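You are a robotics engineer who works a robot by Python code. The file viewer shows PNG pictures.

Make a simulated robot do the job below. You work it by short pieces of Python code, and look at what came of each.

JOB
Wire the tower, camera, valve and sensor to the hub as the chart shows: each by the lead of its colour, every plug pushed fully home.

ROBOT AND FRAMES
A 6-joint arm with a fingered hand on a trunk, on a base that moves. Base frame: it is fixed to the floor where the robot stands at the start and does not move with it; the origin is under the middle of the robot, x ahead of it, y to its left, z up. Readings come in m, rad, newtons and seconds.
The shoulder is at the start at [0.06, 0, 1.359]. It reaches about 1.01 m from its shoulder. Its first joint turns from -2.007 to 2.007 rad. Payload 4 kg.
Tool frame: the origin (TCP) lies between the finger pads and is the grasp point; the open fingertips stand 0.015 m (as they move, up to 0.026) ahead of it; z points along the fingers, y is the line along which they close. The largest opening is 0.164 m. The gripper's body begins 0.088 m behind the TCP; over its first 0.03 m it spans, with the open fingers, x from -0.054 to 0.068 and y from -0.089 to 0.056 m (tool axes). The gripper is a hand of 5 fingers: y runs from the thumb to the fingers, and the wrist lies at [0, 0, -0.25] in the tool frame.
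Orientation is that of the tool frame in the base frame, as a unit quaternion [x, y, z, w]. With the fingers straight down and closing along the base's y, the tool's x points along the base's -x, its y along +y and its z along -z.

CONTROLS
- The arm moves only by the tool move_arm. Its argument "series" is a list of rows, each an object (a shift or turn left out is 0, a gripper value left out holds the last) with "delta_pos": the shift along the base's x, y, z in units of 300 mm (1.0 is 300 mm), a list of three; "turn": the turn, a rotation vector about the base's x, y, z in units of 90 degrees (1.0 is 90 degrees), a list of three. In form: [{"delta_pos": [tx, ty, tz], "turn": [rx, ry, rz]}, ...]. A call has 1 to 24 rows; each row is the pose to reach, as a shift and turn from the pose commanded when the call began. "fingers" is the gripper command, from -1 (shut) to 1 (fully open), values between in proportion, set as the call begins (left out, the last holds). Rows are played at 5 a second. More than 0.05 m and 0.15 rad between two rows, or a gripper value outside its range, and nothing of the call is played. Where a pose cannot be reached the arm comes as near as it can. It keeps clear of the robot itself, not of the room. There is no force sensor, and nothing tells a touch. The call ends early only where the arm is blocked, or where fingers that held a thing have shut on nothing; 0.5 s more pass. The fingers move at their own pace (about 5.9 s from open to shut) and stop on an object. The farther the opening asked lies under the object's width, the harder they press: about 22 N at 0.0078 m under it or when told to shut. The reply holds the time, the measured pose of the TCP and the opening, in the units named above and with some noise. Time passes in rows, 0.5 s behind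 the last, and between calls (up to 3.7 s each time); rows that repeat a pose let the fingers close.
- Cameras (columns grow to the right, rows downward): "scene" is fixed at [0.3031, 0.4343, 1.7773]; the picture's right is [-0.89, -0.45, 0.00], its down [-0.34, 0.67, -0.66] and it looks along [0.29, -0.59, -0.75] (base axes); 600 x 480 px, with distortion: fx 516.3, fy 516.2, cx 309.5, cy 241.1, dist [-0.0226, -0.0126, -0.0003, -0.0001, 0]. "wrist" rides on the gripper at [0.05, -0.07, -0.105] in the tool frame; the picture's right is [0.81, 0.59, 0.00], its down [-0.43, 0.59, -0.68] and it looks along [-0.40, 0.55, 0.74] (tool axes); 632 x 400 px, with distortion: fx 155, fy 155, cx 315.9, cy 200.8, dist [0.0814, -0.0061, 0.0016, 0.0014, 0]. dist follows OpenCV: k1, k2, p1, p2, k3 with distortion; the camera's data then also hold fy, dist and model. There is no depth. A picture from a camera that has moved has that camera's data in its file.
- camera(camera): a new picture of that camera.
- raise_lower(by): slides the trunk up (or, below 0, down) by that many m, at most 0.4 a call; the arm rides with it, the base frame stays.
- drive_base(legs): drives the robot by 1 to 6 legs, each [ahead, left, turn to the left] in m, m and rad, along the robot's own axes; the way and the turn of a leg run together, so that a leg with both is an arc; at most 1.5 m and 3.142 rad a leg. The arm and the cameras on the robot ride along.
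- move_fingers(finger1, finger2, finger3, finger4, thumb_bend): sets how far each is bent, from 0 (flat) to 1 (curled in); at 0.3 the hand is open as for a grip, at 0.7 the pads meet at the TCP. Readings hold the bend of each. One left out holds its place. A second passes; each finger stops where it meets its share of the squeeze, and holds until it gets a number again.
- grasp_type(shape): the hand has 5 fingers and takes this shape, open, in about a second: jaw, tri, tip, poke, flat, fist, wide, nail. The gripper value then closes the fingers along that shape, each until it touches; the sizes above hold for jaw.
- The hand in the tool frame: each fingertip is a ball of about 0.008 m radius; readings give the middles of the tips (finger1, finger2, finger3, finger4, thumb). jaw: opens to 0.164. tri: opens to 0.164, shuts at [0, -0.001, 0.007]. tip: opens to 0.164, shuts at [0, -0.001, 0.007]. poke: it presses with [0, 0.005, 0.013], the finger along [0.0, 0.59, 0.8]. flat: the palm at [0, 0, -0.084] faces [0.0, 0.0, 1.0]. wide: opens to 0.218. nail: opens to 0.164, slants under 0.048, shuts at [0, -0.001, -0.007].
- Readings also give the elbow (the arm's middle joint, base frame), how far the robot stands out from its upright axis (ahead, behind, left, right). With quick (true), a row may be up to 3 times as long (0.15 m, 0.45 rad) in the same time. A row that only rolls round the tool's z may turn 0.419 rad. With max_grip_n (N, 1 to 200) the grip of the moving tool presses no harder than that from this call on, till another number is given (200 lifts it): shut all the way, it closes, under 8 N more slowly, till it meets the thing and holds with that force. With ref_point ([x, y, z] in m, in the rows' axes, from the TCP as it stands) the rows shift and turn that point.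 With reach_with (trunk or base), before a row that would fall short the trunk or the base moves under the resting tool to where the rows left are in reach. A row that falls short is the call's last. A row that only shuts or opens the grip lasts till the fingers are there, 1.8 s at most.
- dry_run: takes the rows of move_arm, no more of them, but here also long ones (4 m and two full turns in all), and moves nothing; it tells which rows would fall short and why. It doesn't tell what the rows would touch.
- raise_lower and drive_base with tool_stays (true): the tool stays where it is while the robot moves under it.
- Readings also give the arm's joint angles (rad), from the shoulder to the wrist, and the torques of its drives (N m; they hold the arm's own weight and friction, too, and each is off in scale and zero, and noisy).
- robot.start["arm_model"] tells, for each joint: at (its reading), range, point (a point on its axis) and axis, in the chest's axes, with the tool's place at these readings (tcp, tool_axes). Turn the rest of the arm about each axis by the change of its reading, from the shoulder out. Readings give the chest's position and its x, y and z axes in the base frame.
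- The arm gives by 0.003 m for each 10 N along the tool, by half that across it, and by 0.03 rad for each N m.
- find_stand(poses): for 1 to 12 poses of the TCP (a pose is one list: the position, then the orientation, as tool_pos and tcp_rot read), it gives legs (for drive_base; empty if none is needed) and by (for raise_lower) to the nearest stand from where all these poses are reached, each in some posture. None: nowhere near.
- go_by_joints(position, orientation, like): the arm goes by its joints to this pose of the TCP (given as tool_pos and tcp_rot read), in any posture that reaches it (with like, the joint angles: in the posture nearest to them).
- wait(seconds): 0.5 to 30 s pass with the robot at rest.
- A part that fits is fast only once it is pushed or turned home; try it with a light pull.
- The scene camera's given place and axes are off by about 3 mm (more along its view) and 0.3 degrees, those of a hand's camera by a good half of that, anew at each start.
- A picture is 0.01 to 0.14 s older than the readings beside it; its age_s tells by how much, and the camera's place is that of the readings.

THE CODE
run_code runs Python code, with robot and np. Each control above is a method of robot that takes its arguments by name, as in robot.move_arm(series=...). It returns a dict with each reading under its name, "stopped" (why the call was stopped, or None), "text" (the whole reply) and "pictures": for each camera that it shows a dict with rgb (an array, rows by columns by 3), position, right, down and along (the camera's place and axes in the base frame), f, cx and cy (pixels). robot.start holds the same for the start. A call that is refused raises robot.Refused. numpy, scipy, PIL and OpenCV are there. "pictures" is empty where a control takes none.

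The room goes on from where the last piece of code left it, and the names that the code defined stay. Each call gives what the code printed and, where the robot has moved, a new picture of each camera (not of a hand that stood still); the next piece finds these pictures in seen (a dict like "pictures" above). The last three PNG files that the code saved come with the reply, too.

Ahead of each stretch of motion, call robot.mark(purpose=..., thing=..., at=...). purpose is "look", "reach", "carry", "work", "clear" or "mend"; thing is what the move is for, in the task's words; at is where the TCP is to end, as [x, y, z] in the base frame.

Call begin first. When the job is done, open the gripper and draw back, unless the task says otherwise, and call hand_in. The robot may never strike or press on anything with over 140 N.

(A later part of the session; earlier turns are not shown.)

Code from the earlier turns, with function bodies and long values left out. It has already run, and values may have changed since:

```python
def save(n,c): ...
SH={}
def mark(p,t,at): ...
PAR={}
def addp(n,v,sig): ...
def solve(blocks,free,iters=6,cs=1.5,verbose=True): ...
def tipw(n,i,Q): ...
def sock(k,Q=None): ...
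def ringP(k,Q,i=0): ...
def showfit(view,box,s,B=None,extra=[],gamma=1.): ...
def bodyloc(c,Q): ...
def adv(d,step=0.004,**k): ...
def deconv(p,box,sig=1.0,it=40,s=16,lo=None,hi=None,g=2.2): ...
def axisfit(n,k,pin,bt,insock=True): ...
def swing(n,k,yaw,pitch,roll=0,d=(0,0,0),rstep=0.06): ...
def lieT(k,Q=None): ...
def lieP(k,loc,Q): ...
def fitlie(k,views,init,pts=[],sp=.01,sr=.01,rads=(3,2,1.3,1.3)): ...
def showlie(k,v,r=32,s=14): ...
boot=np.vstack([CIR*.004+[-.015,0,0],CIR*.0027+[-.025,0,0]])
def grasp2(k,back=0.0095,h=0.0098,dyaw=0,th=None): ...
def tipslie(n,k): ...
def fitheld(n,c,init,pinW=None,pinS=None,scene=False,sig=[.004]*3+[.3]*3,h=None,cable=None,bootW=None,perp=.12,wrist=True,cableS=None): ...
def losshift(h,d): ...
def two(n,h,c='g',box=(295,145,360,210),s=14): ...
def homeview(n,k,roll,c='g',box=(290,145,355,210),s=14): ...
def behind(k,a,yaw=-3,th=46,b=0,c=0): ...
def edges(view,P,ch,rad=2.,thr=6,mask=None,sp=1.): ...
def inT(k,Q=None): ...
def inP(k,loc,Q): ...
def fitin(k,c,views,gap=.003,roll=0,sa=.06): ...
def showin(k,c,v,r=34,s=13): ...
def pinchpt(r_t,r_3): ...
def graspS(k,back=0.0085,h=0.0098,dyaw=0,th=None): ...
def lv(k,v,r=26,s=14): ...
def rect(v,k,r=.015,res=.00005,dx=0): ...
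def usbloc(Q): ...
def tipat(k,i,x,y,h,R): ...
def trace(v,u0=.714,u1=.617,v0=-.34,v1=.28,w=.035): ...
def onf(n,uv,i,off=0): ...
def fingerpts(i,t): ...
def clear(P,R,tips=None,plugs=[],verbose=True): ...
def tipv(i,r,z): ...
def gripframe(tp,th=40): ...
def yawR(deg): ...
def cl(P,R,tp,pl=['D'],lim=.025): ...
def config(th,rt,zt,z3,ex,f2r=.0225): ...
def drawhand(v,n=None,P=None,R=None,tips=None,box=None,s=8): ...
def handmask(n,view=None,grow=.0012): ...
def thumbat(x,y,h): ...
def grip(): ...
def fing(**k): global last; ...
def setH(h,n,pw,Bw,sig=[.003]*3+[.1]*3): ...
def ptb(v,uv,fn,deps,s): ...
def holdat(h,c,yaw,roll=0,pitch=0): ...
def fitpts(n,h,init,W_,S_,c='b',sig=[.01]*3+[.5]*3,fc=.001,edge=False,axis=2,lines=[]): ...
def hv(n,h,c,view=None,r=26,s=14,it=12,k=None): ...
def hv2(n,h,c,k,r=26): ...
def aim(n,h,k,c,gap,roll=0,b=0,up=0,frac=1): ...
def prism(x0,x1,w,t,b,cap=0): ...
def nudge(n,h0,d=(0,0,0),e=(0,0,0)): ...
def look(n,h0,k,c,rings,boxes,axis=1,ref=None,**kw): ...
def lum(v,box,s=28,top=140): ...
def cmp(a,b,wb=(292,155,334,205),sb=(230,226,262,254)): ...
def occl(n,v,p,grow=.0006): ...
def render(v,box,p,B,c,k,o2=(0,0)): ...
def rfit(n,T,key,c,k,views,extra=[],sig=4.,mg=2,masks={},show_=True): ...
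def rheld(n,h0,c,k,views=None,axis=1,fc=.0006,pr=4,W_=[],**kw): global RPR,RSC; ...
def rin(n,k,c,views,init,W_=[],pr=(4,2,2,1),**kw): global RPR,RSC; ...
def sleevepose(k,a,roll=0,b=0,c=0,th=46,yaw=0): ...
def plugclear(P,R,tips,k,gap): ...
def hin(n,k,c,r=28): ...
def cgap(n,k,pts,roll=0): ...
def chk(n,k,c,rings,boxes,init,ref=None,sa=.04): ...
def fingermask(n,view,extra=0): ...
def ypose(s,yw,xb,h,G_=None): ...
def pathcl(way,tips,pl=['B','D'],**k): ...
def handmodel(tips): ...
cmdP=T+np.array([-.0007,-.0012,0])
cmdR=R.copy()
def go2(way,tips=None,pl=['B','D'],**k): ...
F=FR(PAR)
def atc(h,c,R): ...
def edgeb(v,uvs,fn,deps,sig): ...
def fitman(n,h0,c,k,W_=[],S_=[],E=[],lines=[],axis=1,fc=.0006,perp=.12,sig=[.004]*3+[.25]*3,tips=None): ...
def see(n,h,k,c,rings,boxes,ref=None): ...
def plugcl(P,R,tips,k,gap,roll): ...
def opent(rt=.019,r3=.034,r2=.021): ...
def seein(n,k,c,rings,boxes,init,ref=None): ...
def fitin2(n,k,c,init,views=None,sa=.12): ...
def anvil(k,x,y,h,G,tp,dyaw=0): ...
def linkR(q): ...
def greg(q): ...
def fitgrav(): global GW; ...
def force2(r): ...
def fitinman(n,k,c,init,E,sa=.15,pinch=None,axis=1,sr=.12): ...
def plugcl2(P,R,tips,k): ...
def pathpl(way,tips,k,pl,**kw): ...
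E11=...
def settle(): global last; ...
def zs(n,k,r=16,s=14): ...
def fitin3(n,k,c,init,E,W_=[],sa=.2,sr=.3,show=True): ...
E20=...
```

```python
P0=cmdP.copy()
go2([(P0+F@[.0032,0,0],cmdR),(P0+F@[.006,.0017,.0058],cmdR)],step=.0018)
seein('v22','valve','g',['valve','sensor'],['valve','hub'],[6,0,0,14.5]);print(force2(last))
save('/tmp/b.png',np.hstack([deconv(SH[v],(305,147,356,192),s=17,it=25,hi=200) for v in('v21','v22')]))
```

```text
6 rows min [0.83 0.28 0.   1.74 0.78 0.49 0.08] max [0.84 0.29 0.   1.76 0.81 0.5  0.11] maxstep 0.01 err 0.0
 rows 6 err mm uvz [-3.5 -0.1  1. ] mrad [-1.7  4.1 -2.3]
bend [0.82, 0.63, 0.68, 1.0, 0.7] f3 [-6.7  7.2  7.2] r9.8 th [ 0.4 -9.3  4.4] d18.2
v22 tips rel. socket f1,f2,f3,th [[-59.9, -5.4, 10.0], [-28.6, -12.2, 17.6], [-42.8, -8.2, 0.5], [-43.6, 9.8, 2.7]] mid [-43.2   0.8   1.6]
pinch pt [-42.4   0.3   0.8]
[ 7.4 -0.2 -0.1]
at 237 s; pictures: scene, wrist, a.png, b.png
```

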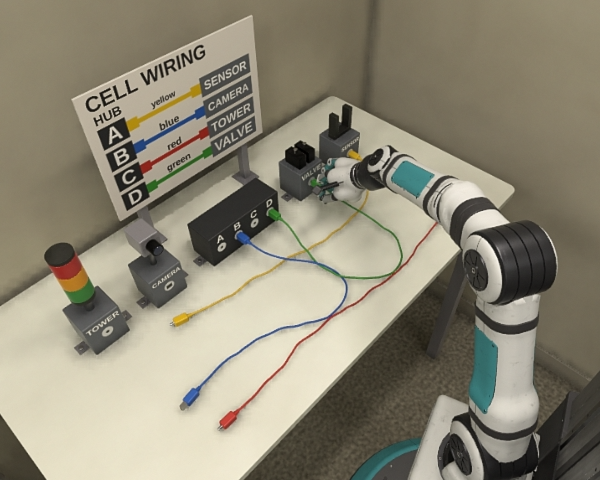

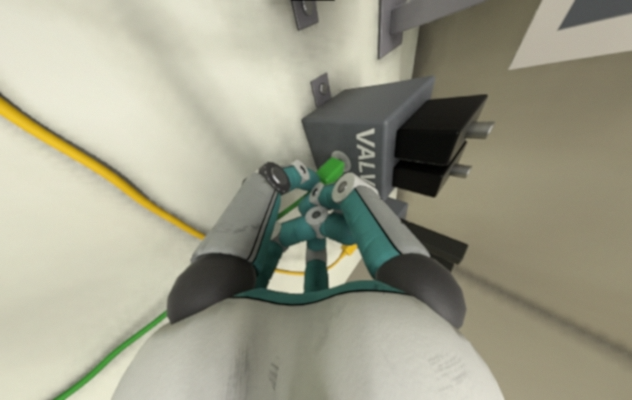

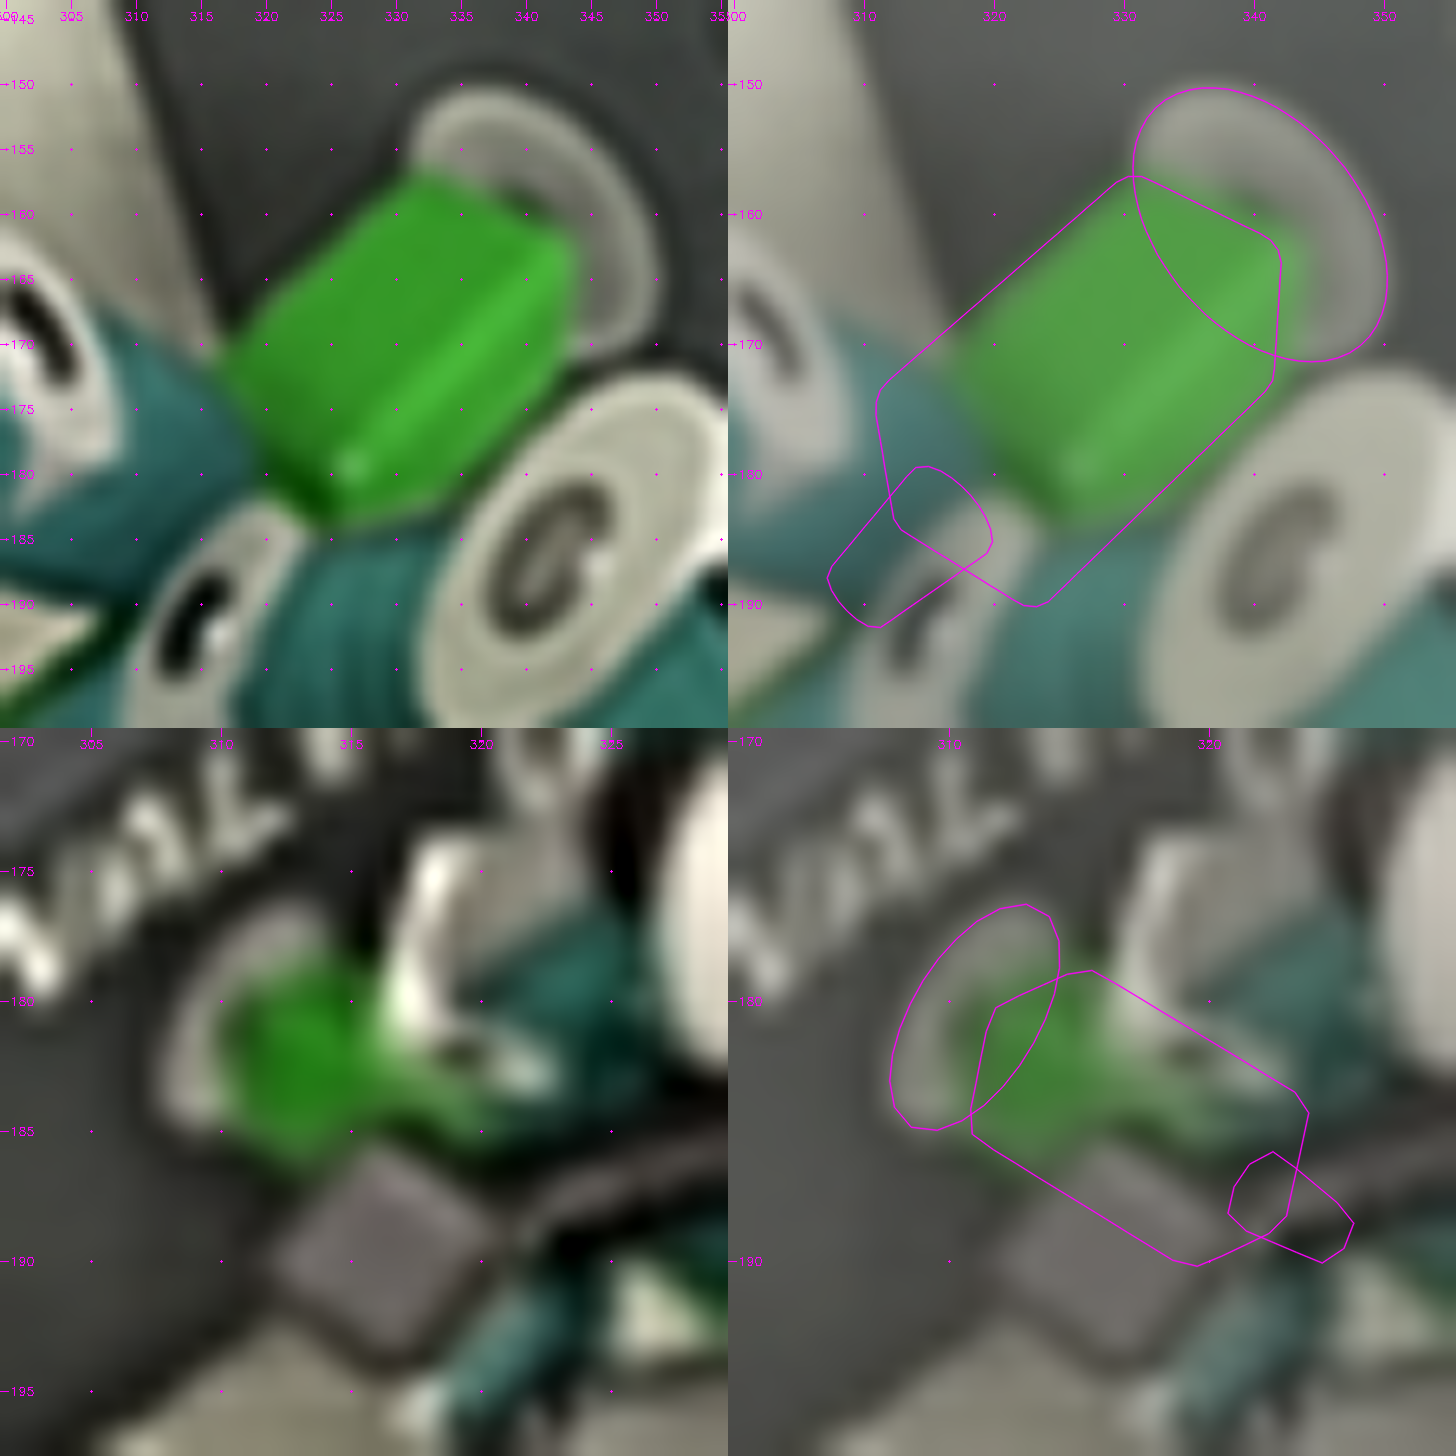

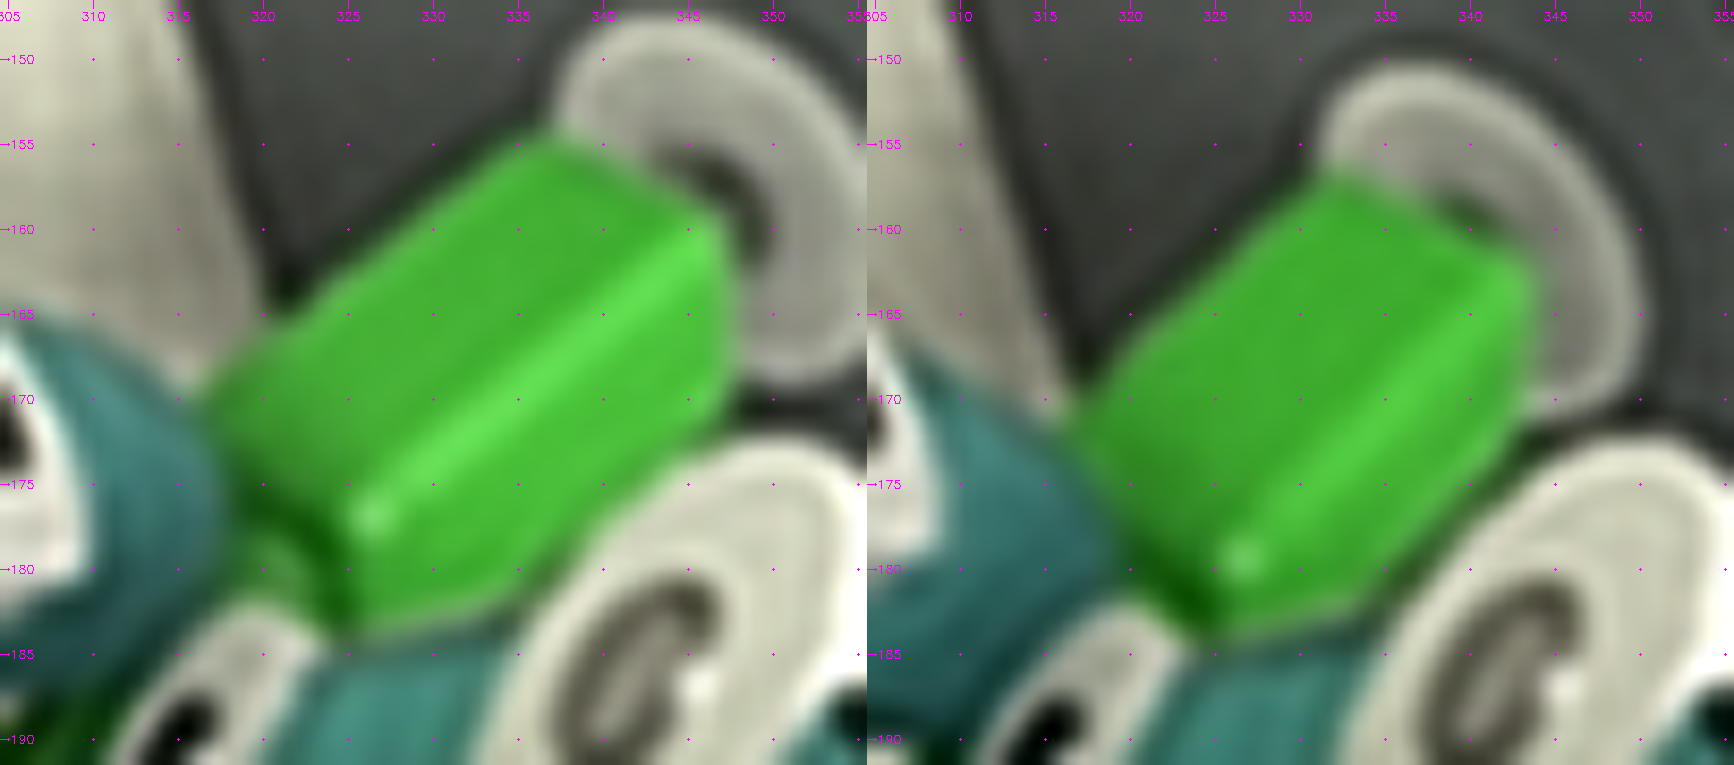

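```python
adv([.0085,0,-.0007],quiet=True,step=.002)
seein('v23','valve','g',['valve','sensor'],['valve','hub'],[1,0,0,17]);print(force2(last))
fitin2('v23','valve','g',[1,0,0,17],['v23'],.02)
```

```text
rows 5 err mm uvz [-8.   0.2 -1. ] mrad [ 0.8  5.7 -3.7]
bend [0.83, 0.63, 0.67, 1.0, 0.7] f3 [-8.5 10.5  9.2] r13.5 th [ 0.  -3.2  0.1] d18.5
v23 tips rel. socket f1,f2,f3,th [[-56.0, -7.5, 9.9], [-24.0, -11.9, 15.8], [-37.3, -11.7, -2.9], [-41.1, 4.4, 5.4]] mid [-39.2  -3.7   1.3]
pinch pt [-37.8   0.5  -0.9]
[17.3 -3.1  1.7]
valve gap mm 3.4 +- 0.31 yaw,pitch,roll [ 0.6  0.4 23.1] [1.1 1.1 4.2] sleeve [-40.4  -0.4   0.3]
at 238 s; pictures: scene, wrist, a.png
```

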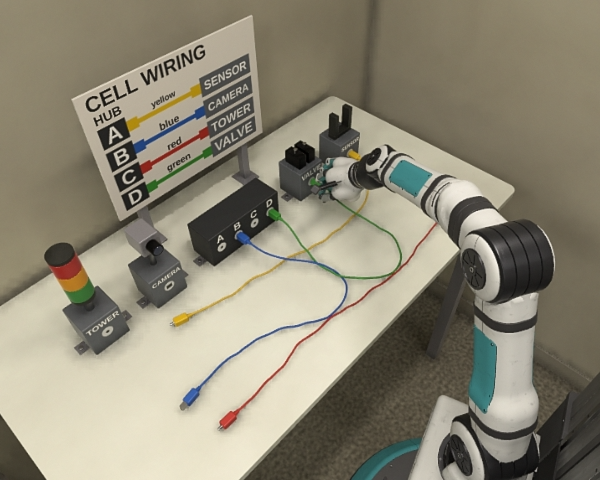

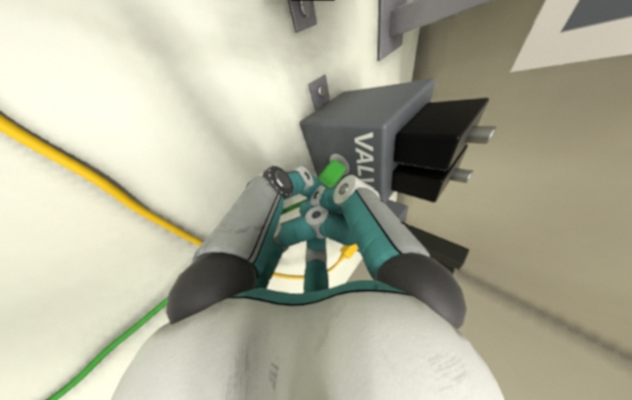

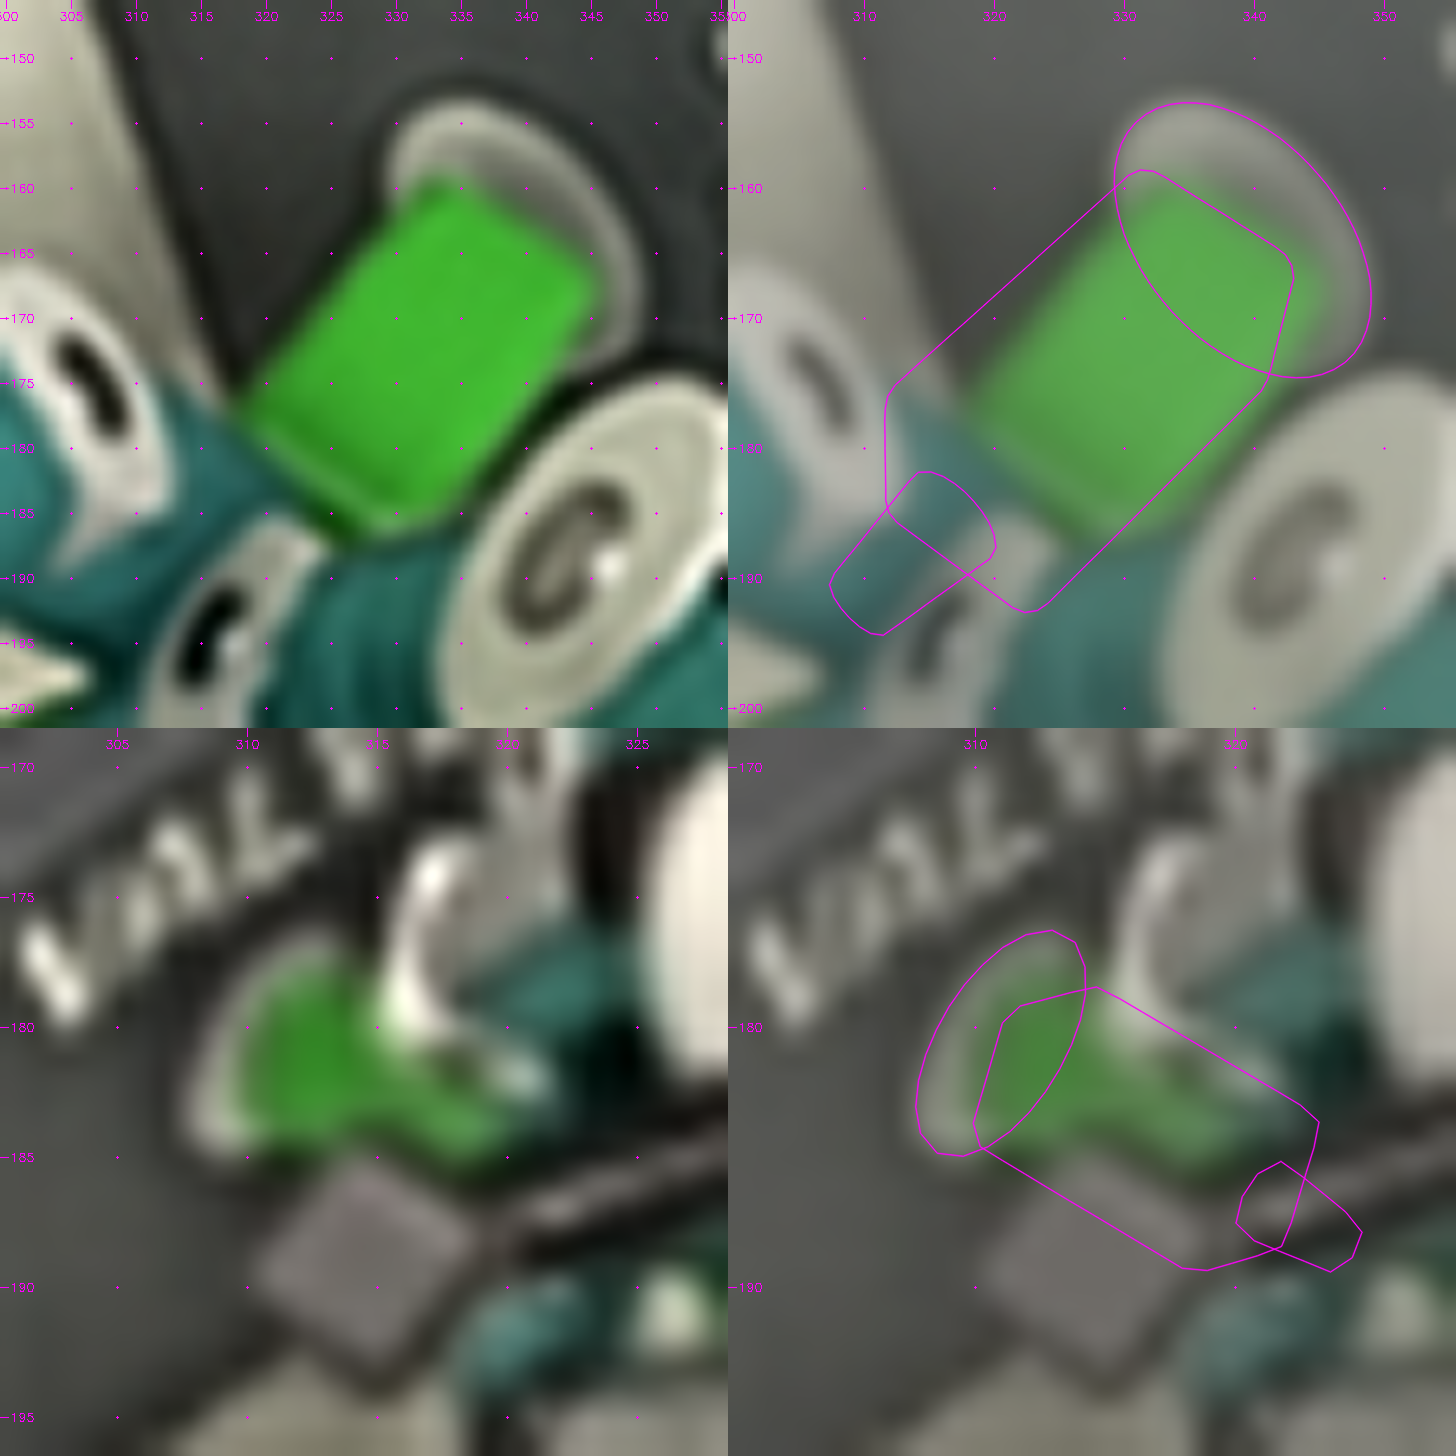

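```python
E23=[('','body',[(331.5,159.8),(325,168),(318.5,176.3),(335,159.3),(340,162.5),(344.5,166),(344.5,170.5),(340,177.3),(335,184.3)],.4),('_s','body',[(309.6,183),(309.9,180.3),(312,177.5)],.35)]
fitin3('v23','valve','g',[2,6,3,45],E23,[((320,178.5),(-14,6.8,-6.3),1.),((330.5,186),(-14,6.8,5),1.5)])
```

```text
v23 gap 3.89 +- 0.71 ypr [ 0.  11.3 37.5] [1.9 1.7 2.6] sleeve [-40.1  -0.    8.4] [0.2] [[0.8, 0.7, 0.3, -0.7, -0.0, -0.6, -0.2, 0.4, 0.2], [0.7, 2.2, 1.5], [-0.7, -0.4], [-0.3, -0.2]]
 tips in plug [[-38.0, -6.9, 3.3], [-7.7, -3.1, 15.5], [-17.1, -15.7, -1.2], [-22.4, 1.6, -5.2]]
at 238 s; pictures: a.png
```

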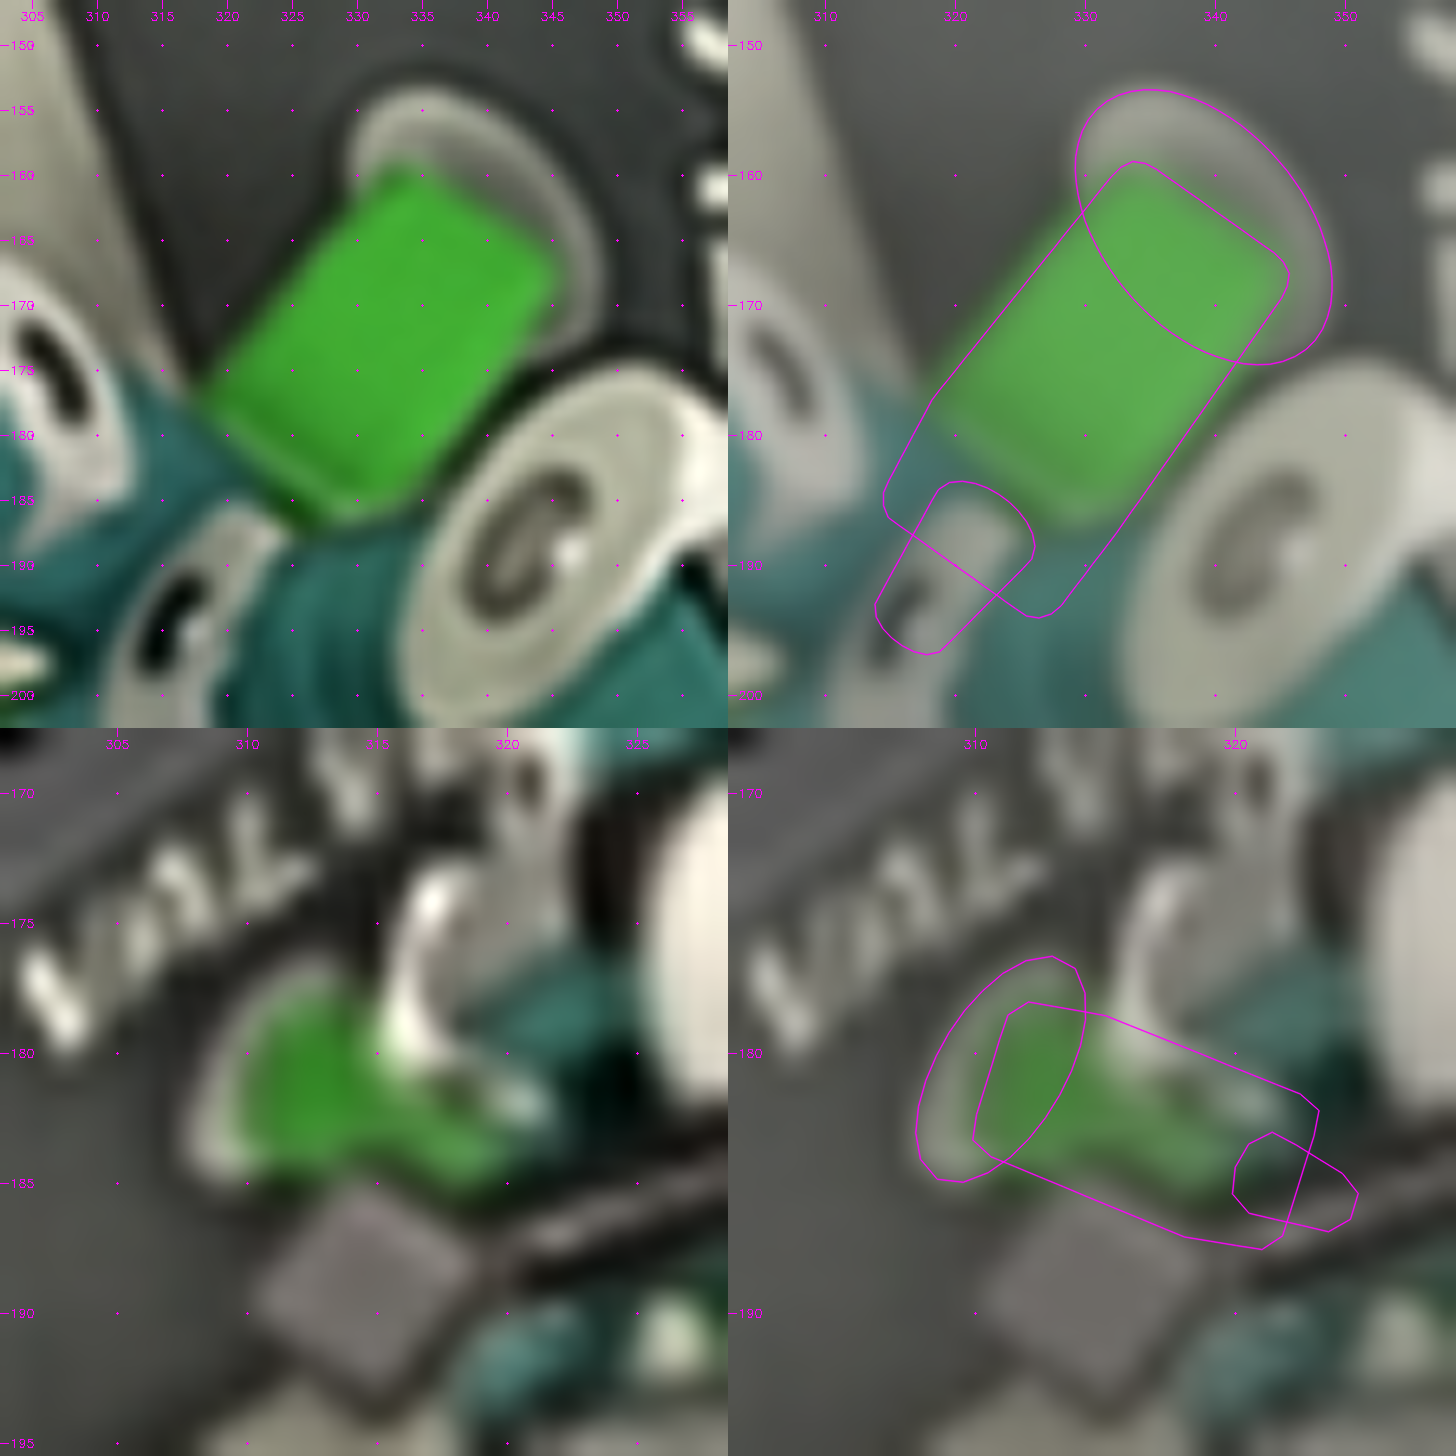

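```python
adv([.0005,.0018,-.004],quiet=True,step=.0012)
seein('v24','valve','g',['valve','sensor'],['valve','hub'],[1,0,0,38]);print(force2(last))
save('/tmp/b.png',np.hstack([deconv(SH[v],(305,147,356,192),s=17,it=25,hi=200) for v in('v23','v24')]))
```

```text
rows 4 err mm uvz [-2.7 -0.   1.5] mrad [-3.1  3.  -4.8]
bend [0.83, 0.63, 0.68, 1.0, 0.68] f3 [-8.4  6.3  7.2] r10.5 th [-0.1 -7.3 -2.3] d18.5
v24 tips rel. socket f1,f2,f3,th [[-53.5, -5.6, 7.0], [-20.0, -11.6, 12.9], [-35.5, -7.3, -5.5], [-39.7, 8.7, 2.9]] mid [-37.6   0.7  -1.3]
pinch pt [-33.7   0.9  -3.9]
[9.2 0.9 1.4]
at 239 s; pictures: scene, wrist, a.png, b.png
```

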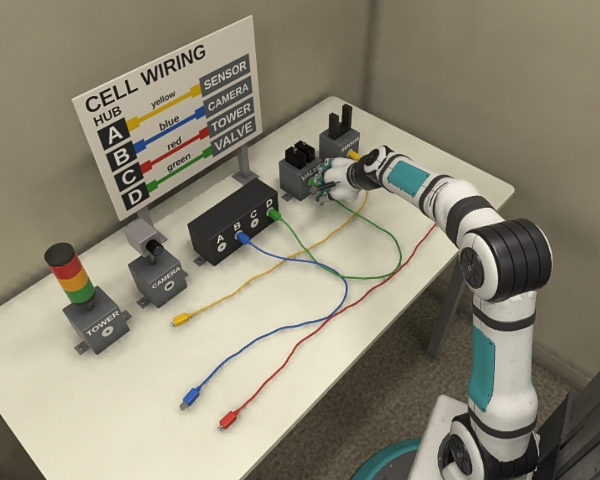

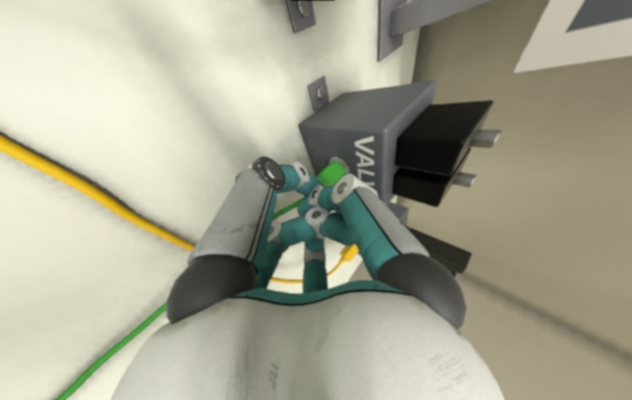

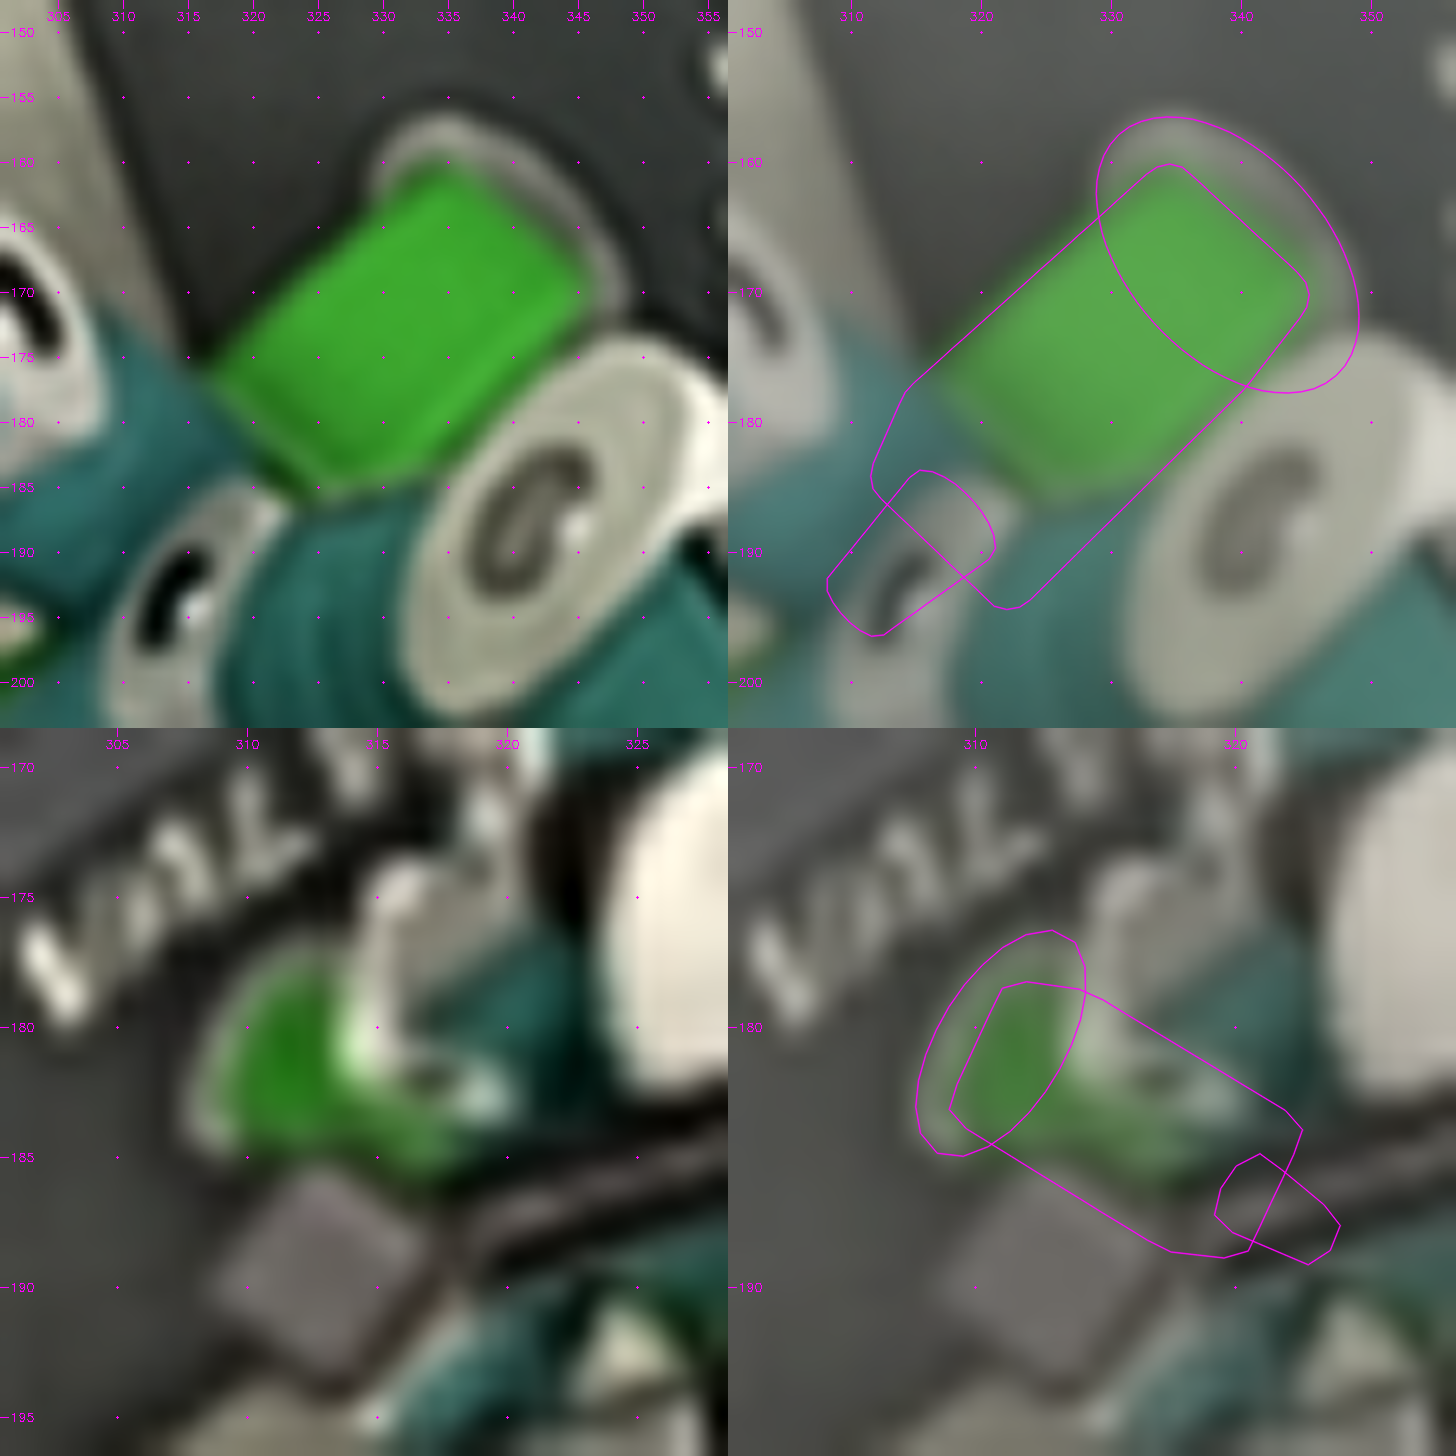

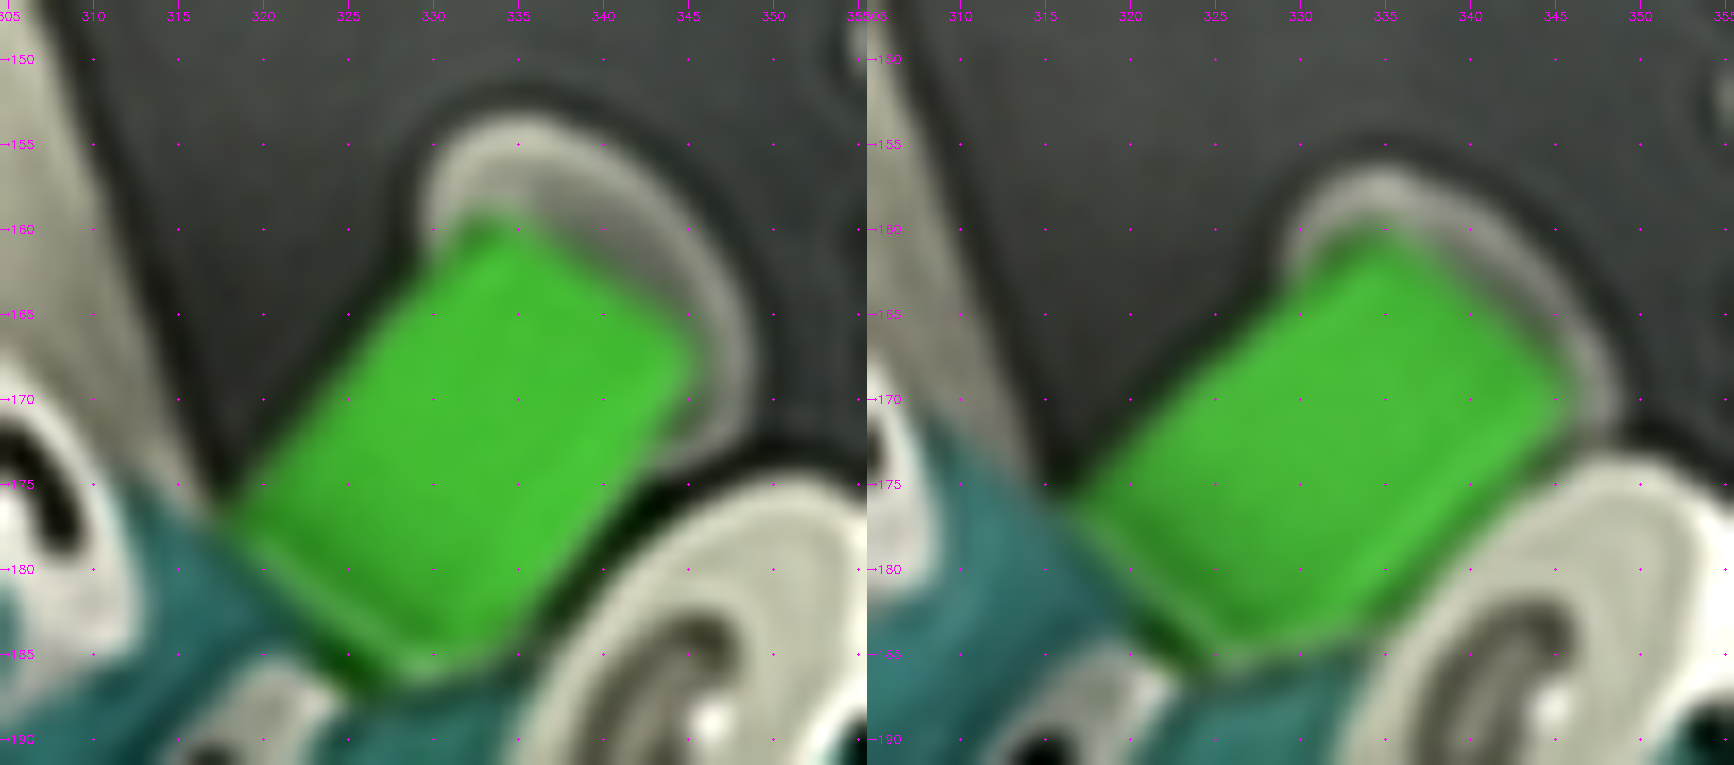

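```python
adv([.006,0,.0008],quiet=True,step=.002)
seein('v25','valve','g',['valve','sensor'],['valve','hub'],[1,0,0,38]);print(force2(last))
for n in('v24','v25'): fitin2(n,'valve','g',[1,0,0,38],[n],.01)
save('/tmp/b.png',np.hstack([deconv(SH[v],(305,147,356,192),s=17,it=25,hi=200) for v in('v24','v25')]))
ex=[inP('D',q,PAR) for q in(bodyloc('g',PAR),boot)]+[ringP('D',PAR)]
save('/tmp/c.png',np.vstack([showfit(v,(60,0,200,50),11,[],ex,gamma=.7) for v in('v8','v9')]))
```

```text
rows 4 err mm uvz [-11.    1.5  -0. ] mrad [ 2.1  8.6 -1.4]
bend [0.83, 0.63, 0.66, 1.0, 0.7] f3 [-9.4  9.9  9.1] r13.7 th [-0.3 -3.6 -1.4] d19.4
v25 tips rel. socket f1,f2,f3,th [[-53.7, -3.6, 7.2], [-21.3, -8.8, 12.9], [-35.5, -8.3, -6.4], [-39.8, 7.8, 3.3]] mid [-37.7  -0.2  -1.6]
pinch pt [-35.2   3.7  -3.7]
[27.5 -6.4  3.3]
valve gap mm 1.21 +- 0.24 yaw,pitch,roll [ 0.2  0.2 47.3] [0.5 0.5 1.9] sleeve [-38.2  -0.1   0.1]
valve gap mm 1.32 +- 0.26 yaw,pitch,roll [ 0.2  0.2 50.5] [0.5 0.5 2.2] sleeve [-38.3  -0.2   0.2]
at 241 s; pictures: scene, wrist, a.png, b.png, c.png
```

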